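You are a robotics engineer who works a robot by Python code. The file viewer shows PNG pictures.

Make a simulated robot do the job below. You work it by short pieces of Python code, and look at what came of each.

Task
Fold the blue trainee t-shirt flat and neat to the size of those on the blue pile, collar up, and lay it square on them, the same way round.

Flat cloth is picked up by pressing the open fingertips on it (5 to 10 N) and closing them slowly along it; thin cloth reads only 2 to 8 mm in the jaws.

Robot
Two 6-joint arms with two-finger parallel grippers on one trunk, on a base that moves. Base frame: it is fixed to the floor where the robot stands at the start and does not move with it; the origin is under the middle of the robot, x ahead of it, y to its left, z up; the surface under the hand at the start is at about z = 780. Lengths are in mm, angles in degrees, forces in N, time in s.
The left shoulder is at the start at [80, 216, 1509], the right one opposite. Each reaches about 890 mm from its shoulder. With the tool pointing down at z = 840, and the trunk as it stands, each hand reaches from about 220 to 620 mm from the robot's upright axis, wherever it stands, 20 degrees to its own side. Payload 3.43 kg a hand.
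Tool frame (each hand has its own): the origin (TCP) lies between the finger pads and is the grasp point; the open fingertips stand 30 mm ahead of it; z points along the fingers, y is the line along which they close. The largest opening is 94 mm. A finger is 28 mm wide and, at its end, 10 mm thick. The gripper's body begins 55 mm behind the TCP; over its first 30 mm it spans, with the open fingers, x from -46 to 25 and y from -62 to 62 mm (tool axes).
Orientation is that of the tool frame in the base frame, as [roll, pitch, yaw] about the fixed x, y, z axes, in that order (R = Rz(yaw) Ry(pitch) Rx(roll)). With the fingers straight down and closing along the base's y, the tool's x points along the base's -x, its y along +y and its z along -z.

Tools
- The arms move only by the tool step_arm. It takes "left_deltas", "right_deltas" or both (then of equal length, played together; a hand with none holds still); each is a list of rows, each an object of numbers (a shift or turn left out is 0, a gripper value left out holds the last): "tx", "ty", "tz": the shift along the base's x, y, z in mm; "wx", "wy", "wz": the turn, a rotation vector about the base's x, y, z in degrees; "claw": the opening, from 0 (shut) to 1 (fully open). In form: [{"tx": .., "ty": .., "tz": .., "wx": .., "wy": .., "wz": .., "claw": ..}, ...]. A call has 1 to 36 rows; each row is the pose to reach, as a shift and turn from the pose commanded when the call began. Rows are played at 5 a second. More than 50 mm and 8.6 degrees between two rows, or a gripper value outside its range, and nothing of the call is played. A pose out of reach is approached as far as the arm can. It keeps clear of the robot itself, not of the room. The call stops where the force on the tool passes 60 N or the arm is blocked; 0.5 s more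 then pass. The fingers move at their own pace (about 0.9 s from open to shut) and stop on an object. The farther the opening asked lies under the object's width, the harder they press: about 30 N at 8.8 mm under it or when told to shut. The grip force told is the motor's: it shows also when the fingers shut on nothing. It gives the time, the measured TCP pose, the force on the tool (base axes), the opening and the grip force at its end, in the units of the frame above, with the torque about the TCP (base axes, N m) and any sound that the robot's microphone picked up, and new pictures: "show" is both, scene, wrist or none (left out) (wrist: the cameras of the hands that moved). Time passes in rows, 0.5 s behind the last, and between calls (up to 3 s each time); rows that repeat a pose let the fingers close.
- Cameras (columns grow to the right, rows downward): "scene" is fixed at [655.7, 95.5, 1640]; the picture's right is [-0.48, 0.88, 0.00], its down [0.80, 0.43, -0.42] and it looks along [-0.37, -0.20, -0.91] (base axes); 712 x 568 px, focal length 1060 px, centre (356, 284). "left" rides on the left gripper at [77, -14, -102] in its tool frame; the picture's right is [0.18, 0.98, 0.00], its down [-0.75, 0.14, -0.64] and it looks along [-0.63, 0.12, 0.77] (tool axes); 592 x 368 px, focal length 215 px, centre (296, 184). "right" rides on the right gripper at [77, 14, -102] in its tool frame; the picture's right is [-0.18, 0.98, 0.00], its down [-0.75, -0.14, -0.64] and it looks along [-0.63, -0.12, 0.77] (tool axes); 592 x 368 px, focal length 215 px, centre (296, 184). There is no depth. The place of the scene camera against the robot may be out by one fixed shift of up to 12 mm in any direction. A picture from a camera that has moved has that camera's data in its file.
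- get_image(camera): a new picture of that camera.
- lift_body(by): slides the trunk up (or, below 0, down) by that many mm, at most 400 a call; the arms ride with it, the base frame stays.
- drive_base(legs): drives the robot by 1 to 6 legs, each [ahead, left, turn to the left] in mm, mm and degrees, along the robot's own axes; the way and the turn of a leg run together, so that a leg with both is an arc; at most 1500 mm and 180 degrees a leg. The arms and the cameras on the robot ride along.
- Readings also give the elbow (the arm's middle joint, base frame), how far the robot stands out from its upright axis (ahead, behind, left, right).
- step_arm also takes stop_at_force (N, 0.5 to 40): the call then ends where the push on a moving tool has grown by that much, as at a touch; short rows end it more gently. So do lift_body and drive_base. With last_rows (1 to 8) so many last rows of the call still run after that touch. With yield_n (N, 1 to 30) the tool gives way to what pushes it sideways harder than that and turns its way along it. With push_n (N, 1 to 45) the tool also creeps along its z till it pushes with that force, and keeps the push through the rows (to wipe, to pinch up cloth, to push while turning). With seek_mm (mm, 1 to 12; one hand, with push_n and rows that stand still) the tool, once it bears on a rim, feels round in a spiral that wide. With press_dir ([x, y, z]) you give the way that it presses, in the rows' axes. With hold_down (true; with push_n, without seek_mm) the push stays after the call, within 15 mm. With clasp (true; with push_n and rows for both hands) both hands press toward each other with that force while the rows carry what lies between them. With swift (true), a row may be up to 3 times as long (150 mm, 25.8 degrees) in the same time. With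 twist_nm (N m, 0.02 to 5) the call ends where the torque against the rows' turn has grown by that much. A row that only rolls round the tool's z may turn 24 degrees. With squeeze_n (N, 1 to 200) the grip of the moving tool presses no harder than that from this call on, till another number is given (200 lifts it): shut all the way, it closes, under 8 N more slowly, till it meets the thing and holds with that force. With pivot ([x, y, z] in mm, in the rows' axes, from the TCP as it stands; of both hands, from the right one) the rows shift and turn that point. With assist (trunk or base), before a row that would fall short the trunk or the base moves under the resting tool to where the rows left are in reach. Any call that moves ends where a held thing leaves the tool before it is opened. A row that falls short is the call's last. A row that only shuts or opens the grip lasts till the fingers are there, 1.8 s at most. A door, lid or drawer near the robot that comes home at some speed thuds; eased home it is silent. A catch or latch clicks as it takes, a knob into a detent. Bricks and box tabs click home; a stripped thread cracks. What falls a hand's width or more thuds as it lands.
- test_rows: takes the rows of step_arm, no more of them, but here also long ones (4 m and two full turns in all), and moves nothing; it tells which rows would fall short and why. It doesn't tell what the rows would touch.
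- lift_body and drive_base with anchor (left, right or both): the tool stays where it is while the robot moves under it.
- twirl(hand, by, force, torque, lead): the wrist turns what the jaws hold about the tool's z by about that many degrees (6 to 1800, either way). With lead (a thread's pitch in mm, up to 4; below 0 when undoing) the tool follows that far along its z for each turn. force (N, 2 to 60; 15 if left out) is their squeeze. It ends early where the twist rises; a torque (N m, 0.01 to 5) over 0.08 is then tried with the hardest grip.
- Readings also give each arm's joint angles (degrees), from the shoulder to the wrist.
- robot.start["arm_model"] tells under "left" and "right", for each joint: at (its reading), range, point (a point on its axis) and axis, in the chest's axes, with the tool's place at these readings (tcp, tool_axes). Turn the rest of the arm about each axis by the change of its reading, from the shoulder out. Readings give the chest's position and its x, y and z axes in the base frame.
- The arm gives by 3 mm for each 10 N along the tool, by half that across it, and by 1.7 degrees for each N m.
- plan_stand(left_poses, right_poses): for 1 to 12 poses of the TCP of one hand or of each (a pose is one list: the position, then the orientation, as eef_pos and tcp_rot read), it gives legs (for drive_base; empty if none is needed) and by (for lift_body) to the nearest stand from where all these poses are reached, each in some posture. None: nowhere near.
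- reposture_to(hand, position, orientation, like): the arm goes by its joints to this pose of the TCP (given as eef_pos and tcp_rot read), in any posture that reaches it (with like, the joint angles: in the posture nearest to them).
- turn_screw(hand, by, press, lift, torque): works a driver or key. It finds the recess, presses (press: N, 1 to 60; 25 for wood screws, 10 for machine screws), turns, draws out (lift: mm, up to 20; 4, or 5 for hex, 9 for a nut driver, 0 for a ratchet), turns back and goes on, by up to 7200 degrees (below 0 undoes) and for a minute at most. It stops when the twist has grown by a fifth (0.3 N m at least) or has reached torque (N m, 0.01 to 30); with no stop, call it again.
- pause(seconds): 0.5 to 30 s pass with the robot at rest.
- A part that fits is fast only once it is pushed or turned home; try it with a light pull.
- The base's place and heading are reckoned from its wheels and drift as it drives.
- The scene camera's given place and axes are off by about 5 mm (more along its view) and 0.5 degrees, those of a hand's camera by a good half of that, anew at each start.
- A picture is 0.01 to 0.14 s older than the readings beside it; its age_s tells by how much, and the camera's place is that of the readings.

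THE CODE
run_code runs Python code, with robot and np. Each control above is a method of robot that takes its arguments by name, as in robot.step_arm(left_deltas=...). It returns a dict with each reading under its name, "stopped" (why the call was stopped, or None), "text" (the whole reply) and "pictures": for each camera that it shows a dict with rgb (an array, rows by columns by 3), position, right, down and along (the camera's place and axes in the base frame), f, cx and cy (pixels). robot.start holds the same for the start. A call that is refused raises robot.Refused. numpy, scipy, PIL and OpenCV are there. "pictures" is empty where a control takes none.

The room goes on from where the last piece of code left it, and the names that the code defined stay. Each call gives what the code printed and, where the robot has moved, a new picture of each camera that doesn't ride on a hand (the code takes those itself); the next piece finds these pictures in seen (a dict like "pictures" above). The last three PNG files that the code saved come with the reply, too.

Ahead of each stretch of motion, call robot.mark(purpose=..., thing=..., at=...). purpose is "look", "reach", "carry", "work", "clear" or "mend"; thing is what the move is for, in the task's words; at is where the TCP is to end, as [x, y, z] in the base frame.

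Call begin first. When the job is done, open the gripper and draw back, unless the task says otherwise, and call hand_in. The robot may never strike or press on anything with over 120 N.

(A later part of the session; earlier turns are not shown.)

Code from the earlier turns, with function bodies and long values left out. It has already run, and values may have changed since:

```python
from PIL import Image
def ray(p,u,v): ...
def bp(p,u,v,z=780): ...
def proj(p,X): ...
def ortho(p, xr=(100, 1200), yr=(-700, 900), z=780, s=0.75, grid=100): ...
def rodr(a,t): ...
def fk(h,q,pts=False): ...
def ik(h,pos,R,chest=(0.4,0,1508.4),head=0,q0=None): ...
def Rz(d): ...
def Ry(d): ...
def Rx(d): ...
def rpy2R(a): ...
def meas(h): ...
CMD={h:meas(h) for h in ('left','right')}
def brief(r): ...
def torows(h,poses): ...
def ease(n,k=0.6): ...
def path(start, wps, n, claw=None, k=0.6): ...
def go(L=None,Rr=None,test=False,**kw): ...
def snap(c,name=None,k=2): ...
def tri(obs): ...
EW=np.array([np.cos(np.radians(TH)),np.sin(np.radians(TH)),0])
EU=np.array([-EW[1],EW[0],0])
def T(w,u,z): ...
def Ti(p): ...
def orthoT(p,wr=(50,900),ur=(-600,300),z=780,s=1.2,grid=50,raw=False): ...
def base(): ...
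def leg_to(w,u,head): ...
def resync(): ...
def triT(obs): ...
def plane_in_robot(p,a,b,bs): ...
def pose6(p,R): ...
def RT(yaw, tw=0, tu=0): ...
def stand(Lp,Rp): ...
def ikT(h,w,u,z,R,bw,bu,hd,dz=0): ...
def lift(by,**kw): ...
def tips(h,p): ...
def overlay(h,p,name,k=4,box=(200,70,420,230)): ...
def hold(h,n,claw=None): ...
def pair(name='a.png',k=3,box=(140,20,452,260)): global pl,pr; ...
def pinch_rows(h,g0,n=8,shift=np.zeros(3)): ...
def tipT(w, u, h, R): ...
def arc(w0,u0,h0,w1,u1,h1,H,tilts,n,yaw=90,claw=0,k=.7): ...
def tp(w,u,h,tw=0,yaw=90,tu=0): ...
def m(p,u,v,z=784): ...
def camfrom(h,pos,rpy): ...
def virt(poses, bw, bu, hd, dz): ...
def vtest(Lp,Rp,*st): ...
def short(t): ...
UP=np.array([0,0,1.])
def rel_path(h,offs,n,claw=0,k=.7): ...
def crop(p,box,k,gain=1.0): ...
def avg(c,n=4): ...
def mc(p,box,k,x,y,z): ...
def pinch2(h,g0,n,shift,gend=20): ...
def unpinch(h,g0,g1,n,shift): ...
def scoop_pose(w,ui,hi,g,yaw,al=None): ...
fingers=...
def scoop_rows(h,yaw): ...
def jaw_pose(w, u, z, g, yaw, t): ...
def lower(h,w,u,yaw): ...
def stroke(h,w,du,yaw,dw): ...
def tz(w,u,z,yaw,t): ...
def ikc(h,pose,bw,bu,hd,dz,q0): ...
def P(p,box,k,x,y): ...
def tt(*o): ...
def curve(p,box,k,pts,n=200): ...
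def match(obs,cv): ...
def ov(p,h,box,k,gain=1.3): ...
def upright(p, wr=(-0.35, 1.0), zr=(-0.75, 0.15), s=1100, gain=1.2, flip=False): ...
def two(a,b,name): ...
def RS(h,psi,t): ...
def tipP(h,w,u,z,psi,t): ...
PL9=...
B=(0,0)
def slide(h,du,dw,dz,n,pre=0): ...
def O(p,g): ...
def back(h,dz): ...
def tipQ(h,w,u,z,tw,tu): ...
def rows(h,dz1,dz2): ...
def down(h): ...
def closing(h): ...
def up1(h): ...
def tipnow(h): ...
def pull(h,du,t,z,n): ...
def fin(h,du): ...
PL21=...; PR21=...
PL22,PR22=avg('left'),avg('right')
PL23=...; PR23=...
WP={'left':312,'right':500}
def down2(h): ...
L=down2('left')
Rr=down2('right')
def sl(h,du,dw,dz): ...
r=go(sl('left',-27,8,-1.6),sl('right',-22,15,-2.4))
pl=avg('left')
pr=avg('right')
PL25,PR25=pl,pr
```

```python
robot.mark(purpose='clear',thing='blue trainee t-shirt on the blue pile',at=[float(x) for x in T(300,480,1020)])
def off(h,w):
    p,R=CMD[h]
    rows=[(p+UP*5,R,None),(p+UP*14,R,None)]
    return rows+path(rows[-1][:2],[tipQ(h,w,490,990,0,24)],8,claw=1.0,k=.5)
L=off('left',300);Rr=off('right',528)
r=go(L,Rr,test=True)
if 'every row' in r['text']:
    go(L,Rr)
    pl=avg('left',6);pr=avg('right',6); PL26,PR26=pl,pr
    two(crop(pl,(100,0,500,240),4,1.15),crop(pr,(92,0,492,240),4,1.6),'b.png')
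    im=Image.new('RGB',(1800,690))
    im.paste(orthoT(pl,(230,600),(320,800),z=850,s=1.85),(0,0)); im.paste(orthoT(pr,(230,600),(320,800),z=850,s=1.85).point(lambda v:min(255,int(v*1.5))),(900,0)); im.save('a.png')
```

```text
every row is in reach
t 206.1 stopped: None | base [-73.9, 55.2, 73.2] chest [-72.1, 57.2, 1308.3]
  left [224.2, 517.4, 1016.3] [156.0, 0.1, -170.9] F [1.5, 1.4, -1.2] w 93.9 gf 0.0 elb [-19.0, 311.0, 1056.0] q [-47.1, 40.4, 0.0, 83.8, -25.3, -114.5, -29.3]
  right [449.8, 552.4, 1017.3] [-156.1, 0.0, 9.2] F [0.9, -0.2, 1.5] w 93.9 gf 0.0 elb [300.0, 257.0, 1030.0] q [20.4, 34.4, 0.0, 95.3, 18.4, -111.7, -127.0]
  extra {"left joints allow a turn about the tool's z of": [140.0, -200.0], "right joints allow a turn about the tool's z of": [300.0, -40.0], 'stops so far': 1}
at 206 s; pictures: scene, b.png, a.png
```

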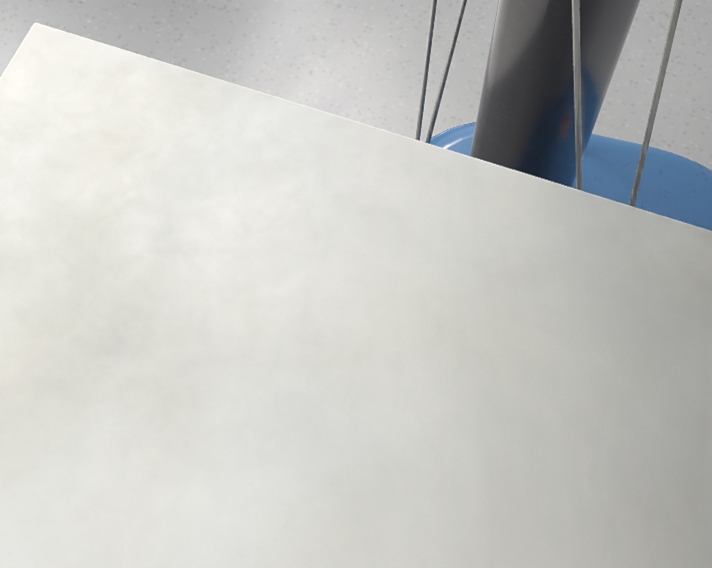

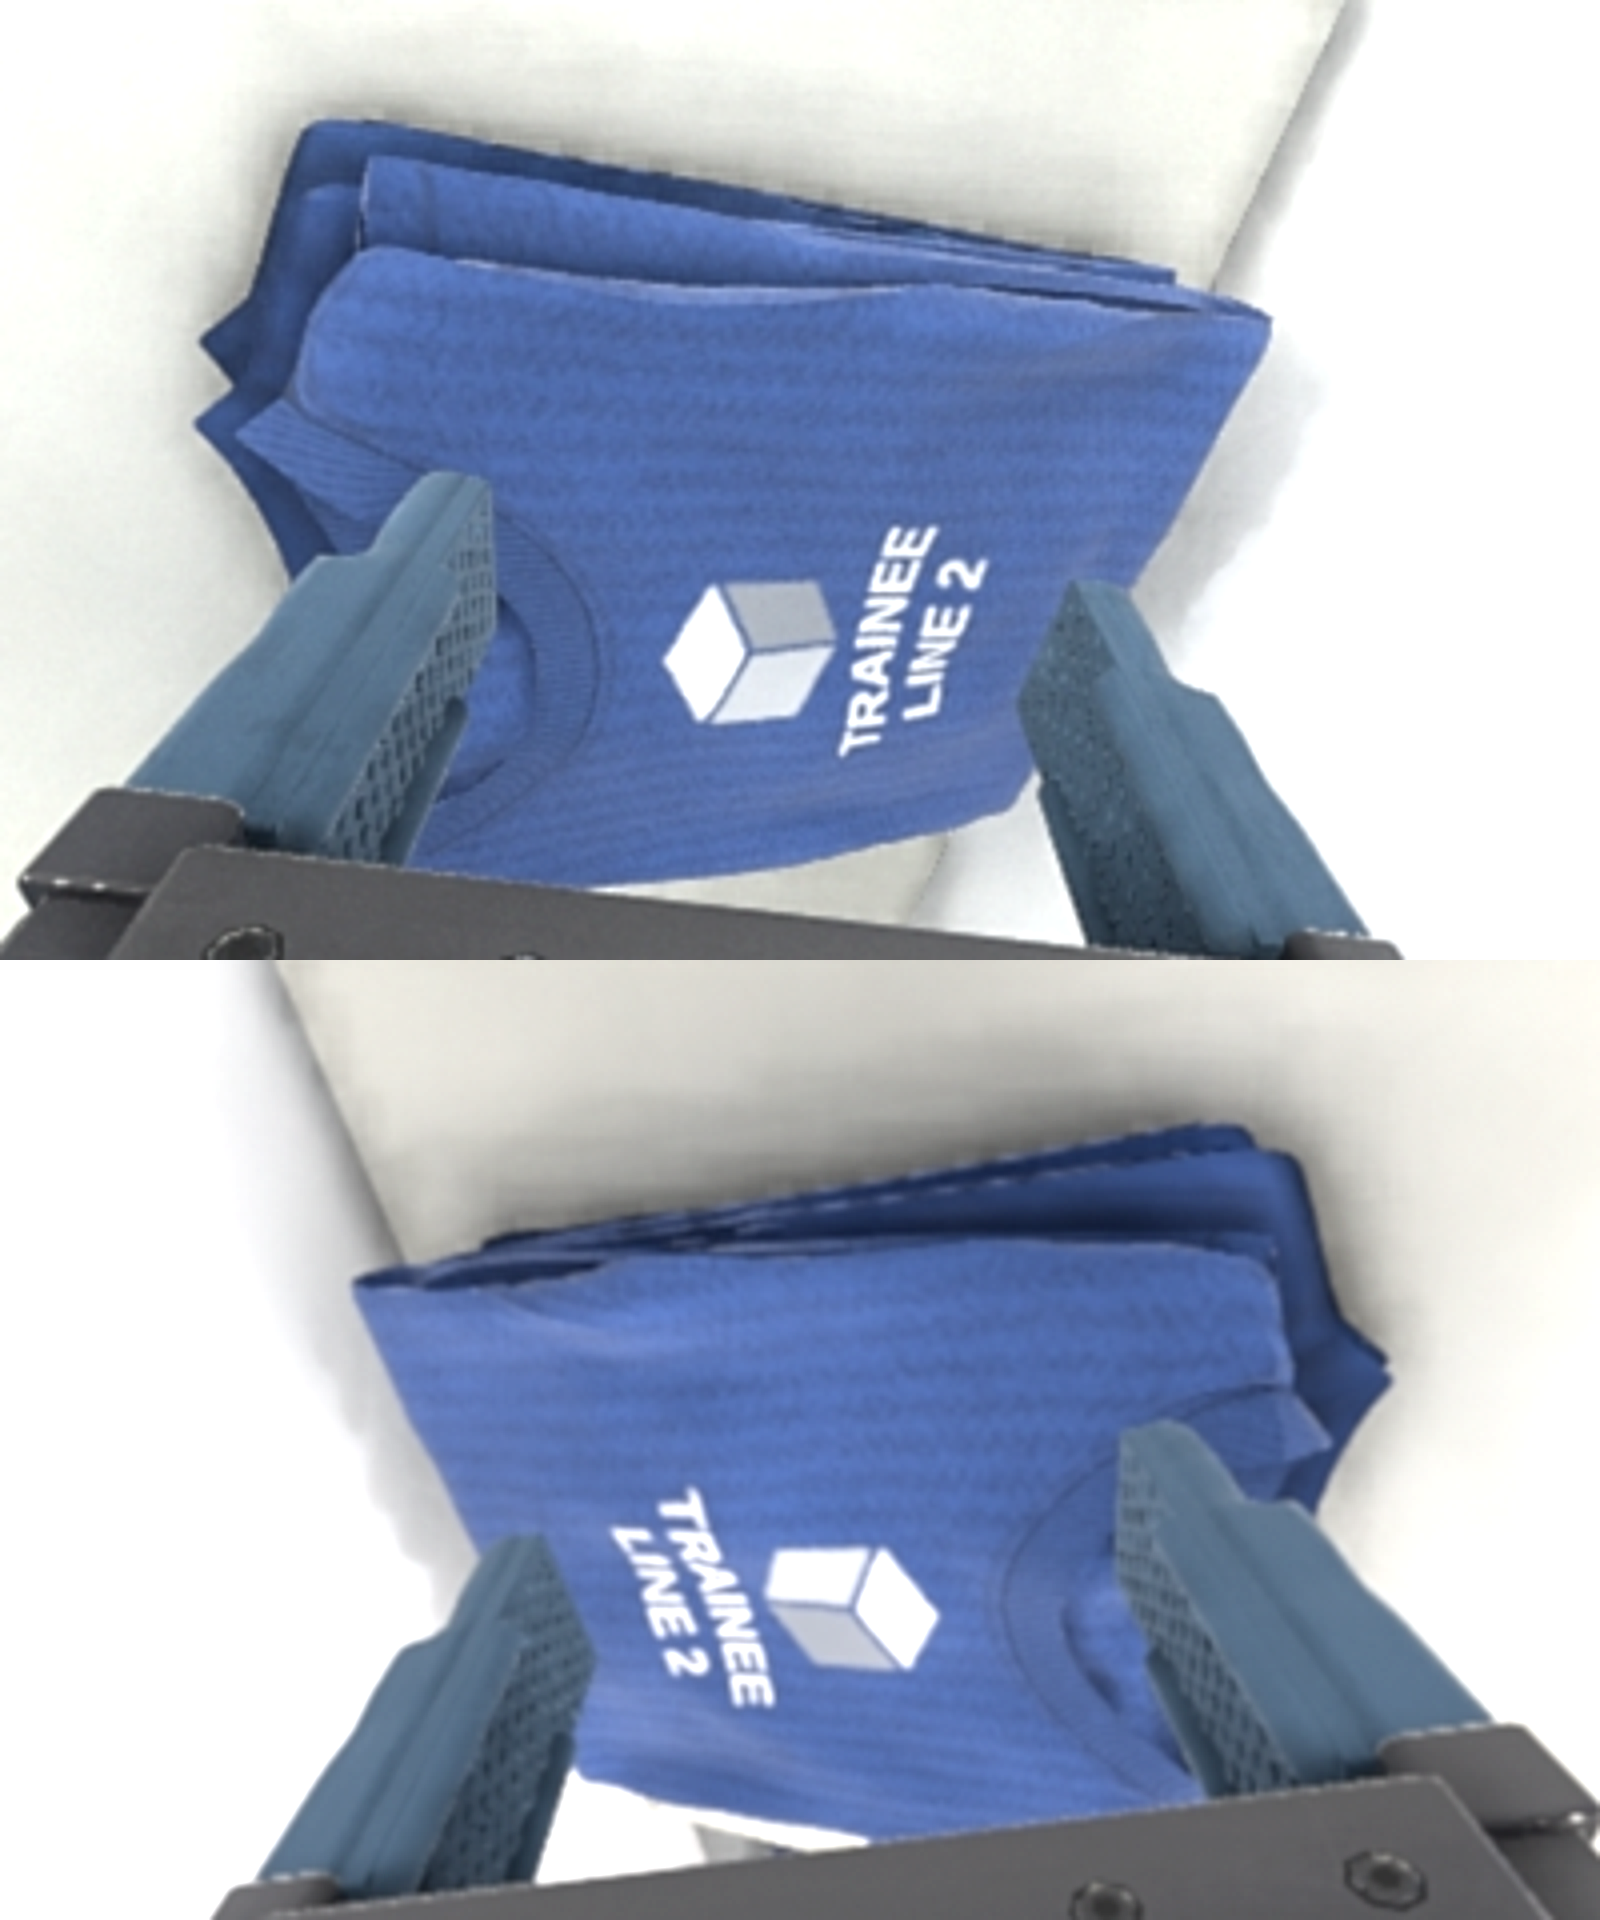

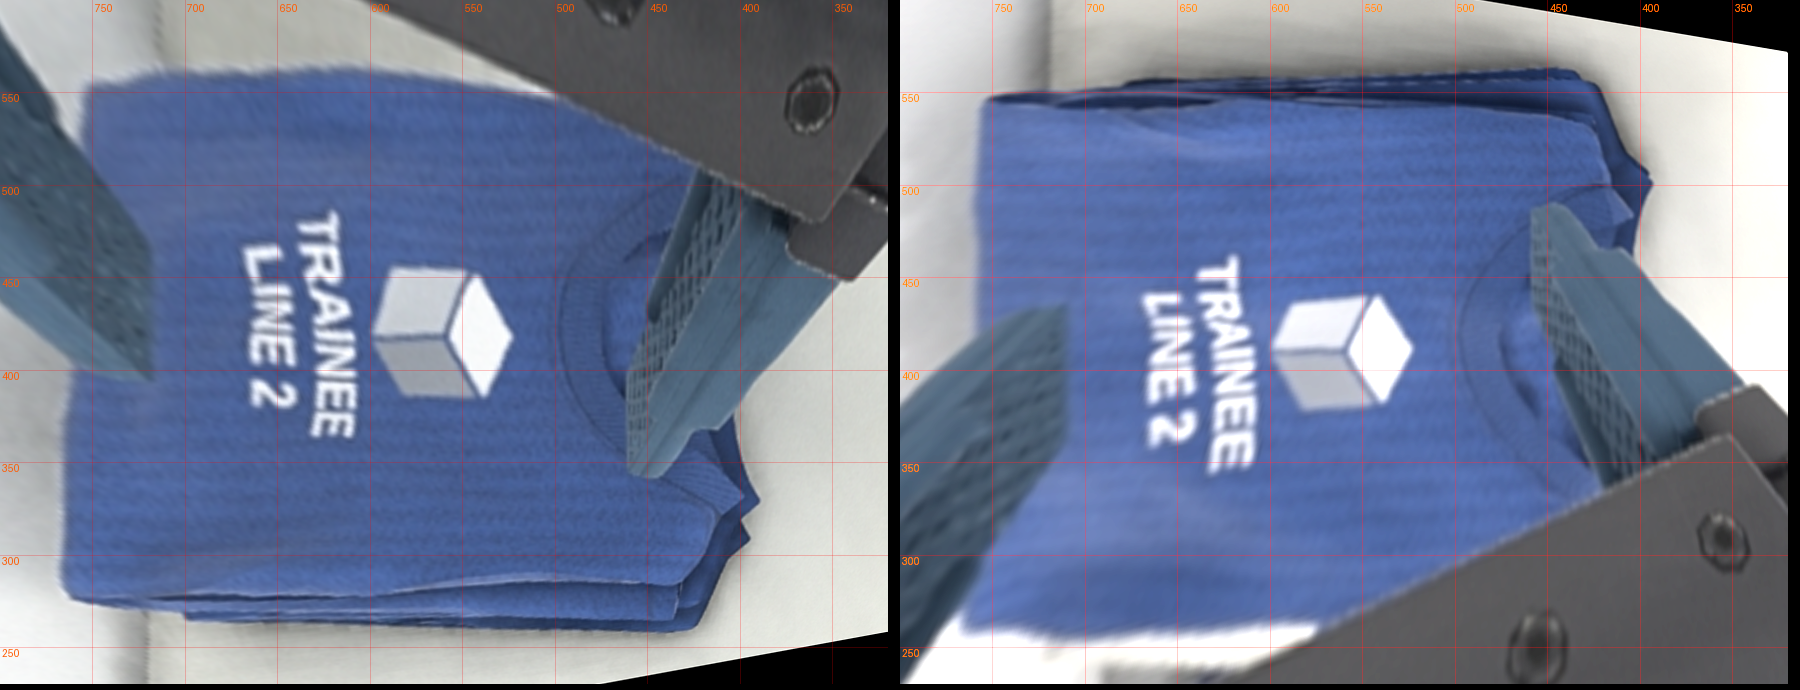

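```python
bL=(100,0);bR=(92,0)
nL=tt(P(PL26,bL,4,1271,320),P(PR26,bR,4,580,818)); nR=tt(P(PL26,bL,4,1010,808),P(PR26,bR,4,353,322))
print('nose corners',nL,nR)
print('nose z856',mc(PL26,bL,4,1271,322,858),mc(PR26,bR,4,353,322,853))
print('logo',tt(P(PL26,bL,4,662,661),P(PR26,bR,4,940,656)),tt(P(PL26,bL,4,836,643),P(PR26,bR,4,765,638)))
print('T',tt(P(PL26,bL,4,840,755),P(PR26,bR,4,699,529)),'E',tt(P(PL26,bL,4,893,528),P(PR26,bR,4,773,746)))
print('my neck',mc(PL26,bL,4,236,436,843),mc(PR26,bR,4,1333,483,843))
print('pile neck',mc(PL26,bL,4,194,423,822),mc(PR26,bR,4,1393,420,822))
print('my shoulders',mc(PL26,bL,4,370,252,849),mc(PR26,bR,4,1262,298,849),' hem',mc(PL26,bL,4,370,157,838),mc(PR26,bR,4,1272,274,838))
print('pile shoulders',mc(PL26,bL,4,305,188,824),mc(PR26,bR,4,1292,195,824))
print('lowest shirt corner',mc(PL26,bL,4,315,122,784),' before the mend',mc(PL9,B,3,578,72,784))
print('2nd shirt fold corner',mc(PL26,bL,4,1174,271,808),' before',mc(PL9,B,3,1440,259,808))
```

```text
nose corners (array([275. , 749. , 861.7]), [1.1, 1.1]) (array([546.9, 747.3, 854.8]), [1.0, 1.0])
nose z856 [276.3 752.7 858. ] [546.7 747.9 853. ]
logo (array([414.6, 520.1, 855.5]), [0.7, 0.7]) (array([414.2, 595.8, 855. ]), [0.5, 0.5])
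T (array([469.1, 605.9, 865.5]), [1.4, 1.4]) E (array([358.4, 602.2, 861.4]), [0.6, 0.6])
my neck [335.5 397.4 843. ] [480. 402. 843.]
pile neck [340.9 385.9 822. ] [489.2 388.9 822. ]
my shoulders [285.8 434.6 849. ] [531.9 426.7 849. ]  hem [267.5 437.4 838. ] [534.4 425.3 838. ]
pile shoulders [278.7 422.4 824. ] [548.9 423.5 824. ]
lowest shirt corner [270.  427.4 784. ]  before the mend [270.4 431.8 784. ]
2nd shirt fold corner [272.2 745.8 808. ]  before [273.5 754.9 808. ]
at 206 s; pictures: none, as the robot has not moved
```

```python
robot.mark(purpose='clear',thing='blue pile with the folded t-shirt',at=[float(x) for x in T(295,270,1016)])
r=robot.drive_base(legs=[leg_to(-72,-140,base()[2])]); brief(r); resync()
pl=avg('left',6);pr=avg('right',6)
two(crop(pl,(200,0,592,240),4,1.15),crop(pr,(0,0,392,240),4,1.6),'b.png')
```

```text
t 208.0 stopped: None | base [-46.5, -147.8, 72.8] chest [-48.3, -141.5, 1308.2]
  left [247.3, 318.5, 1014.8] [156.2, 0.1, -170.7] F [-1.4, 1.8, -1.2] w 93.9 gf 0.0 elb [5.0, 109.0, 1056.0] q [-47.1, 40.4, 0.0, 83.7, -25.3, -114.5, -29.2]
  right [472.7, 353.7, 1015.5] [-156.3, 0.0, 9.3] F [0.7, 0.1, 1.9] w 93.9 gf 0.1 elb [324.0, 56.0, 1030.0] q [20.4, 34.4, 0.0, 95.4, 18.5, -111.7, -127.0]
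  extra {'stops so far': 1}
at 208 s; pictures: scene, b.png
```

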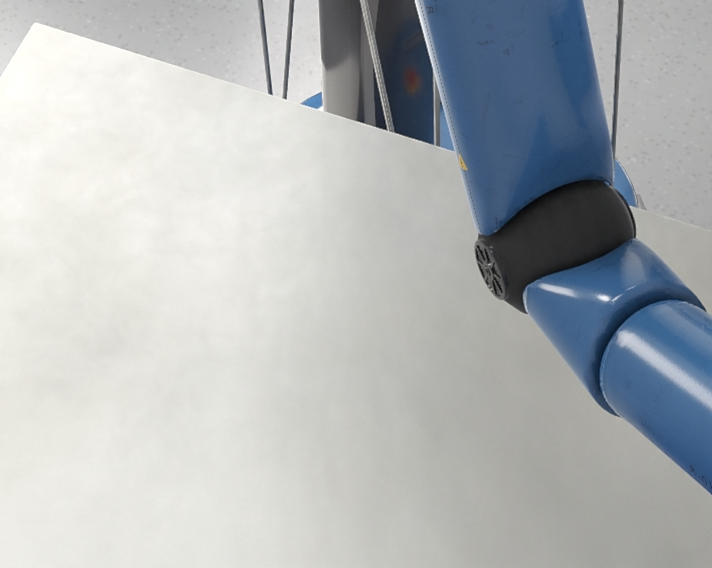

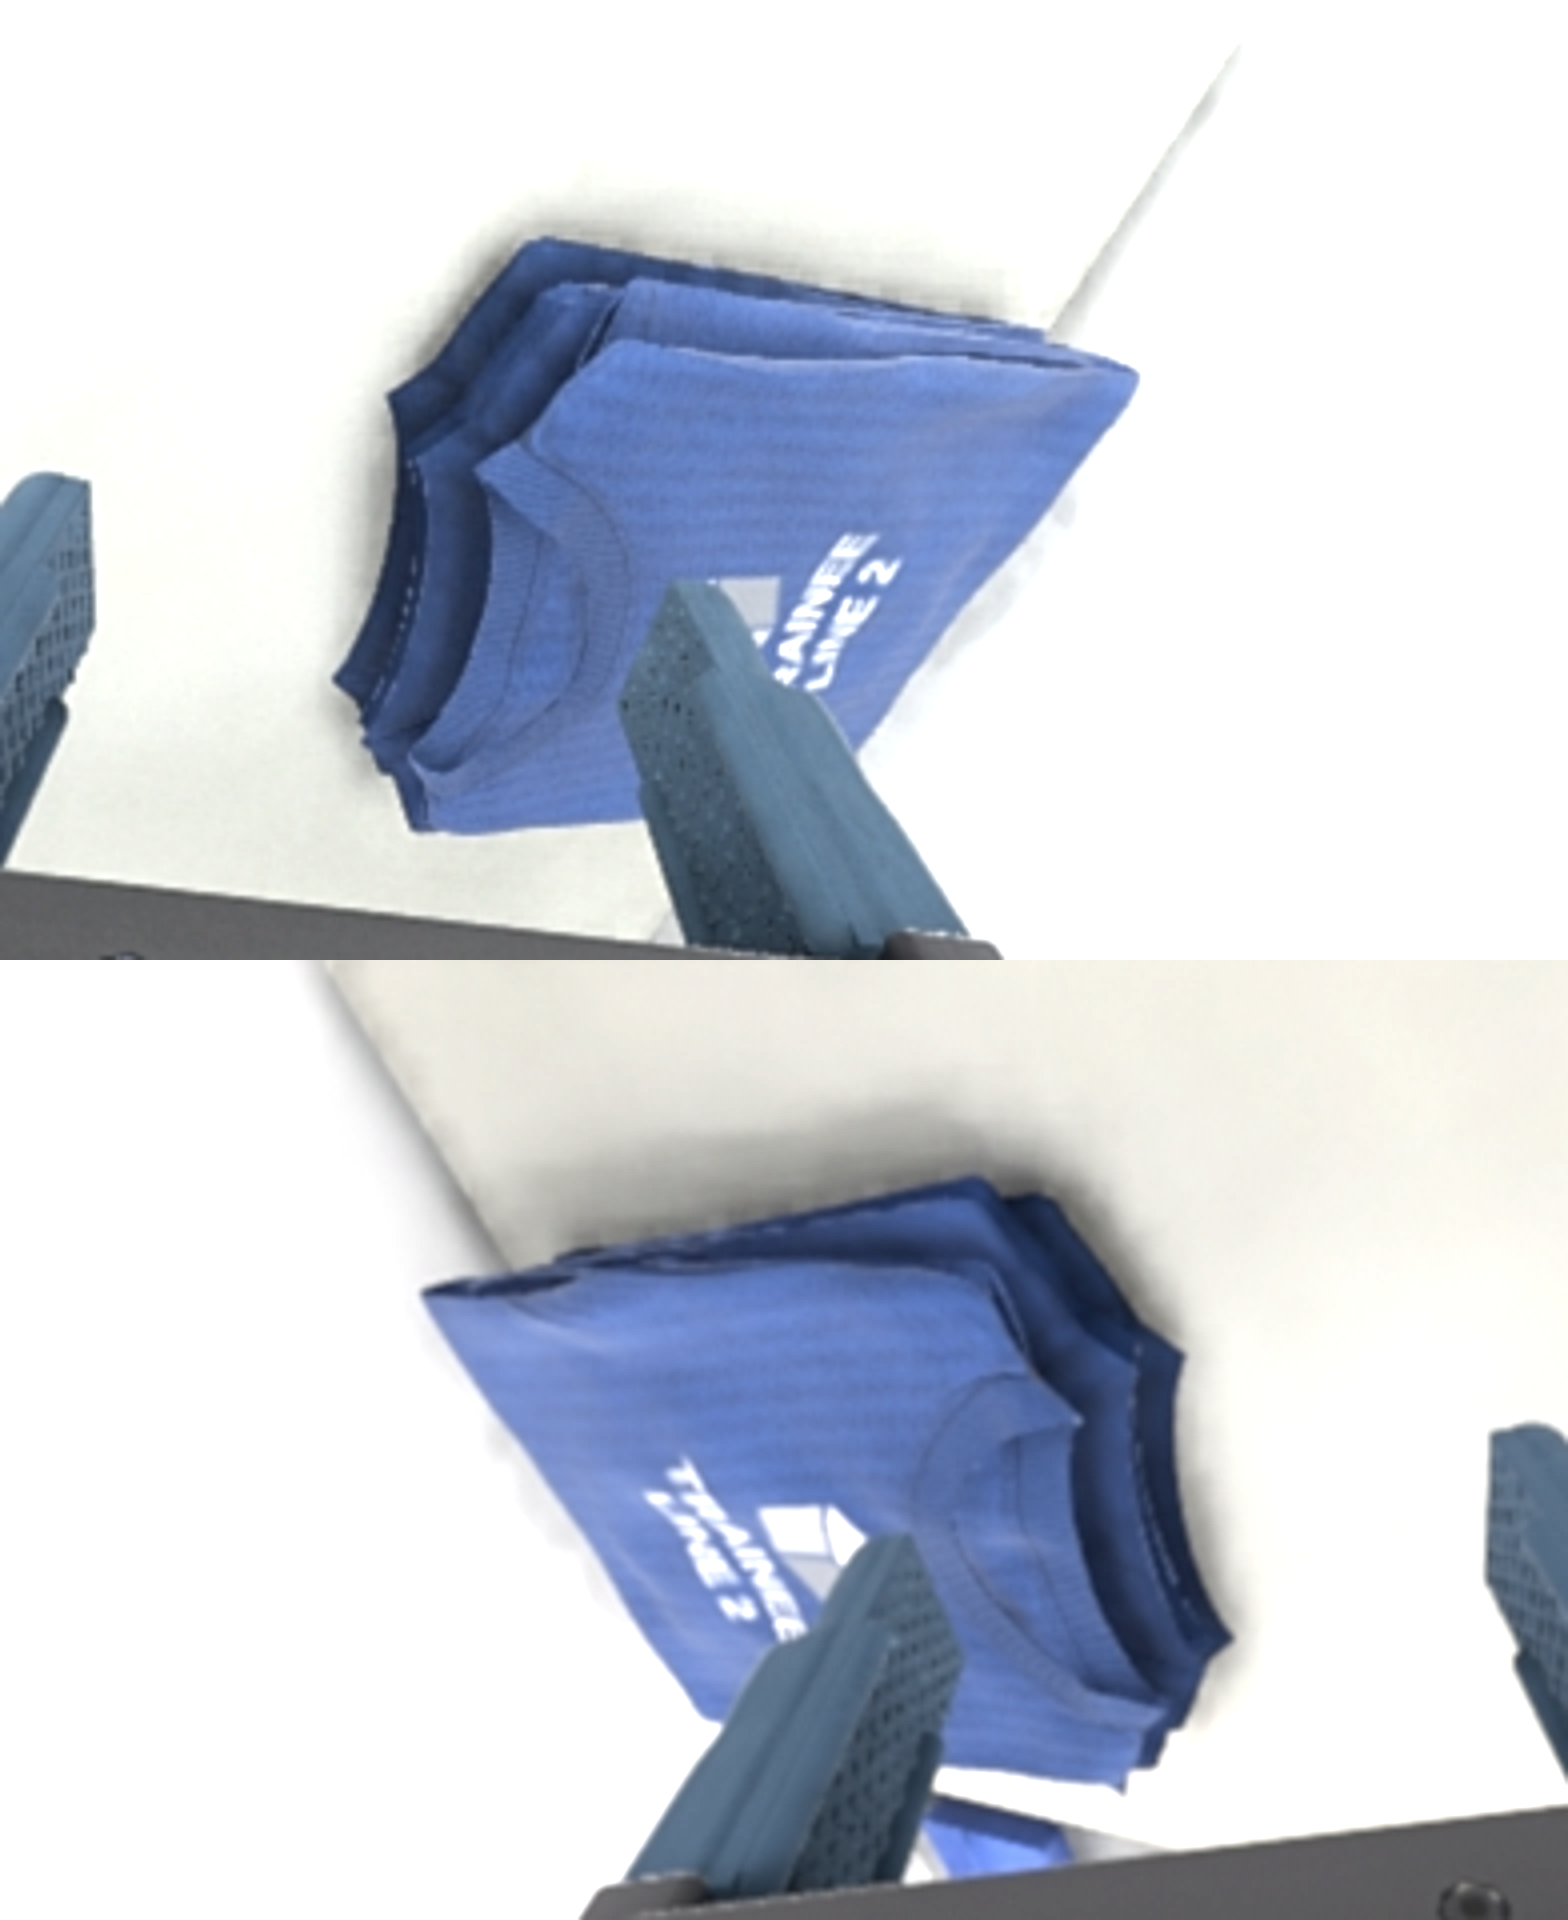

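Request:
hand_in()

```text
Handed in.
```

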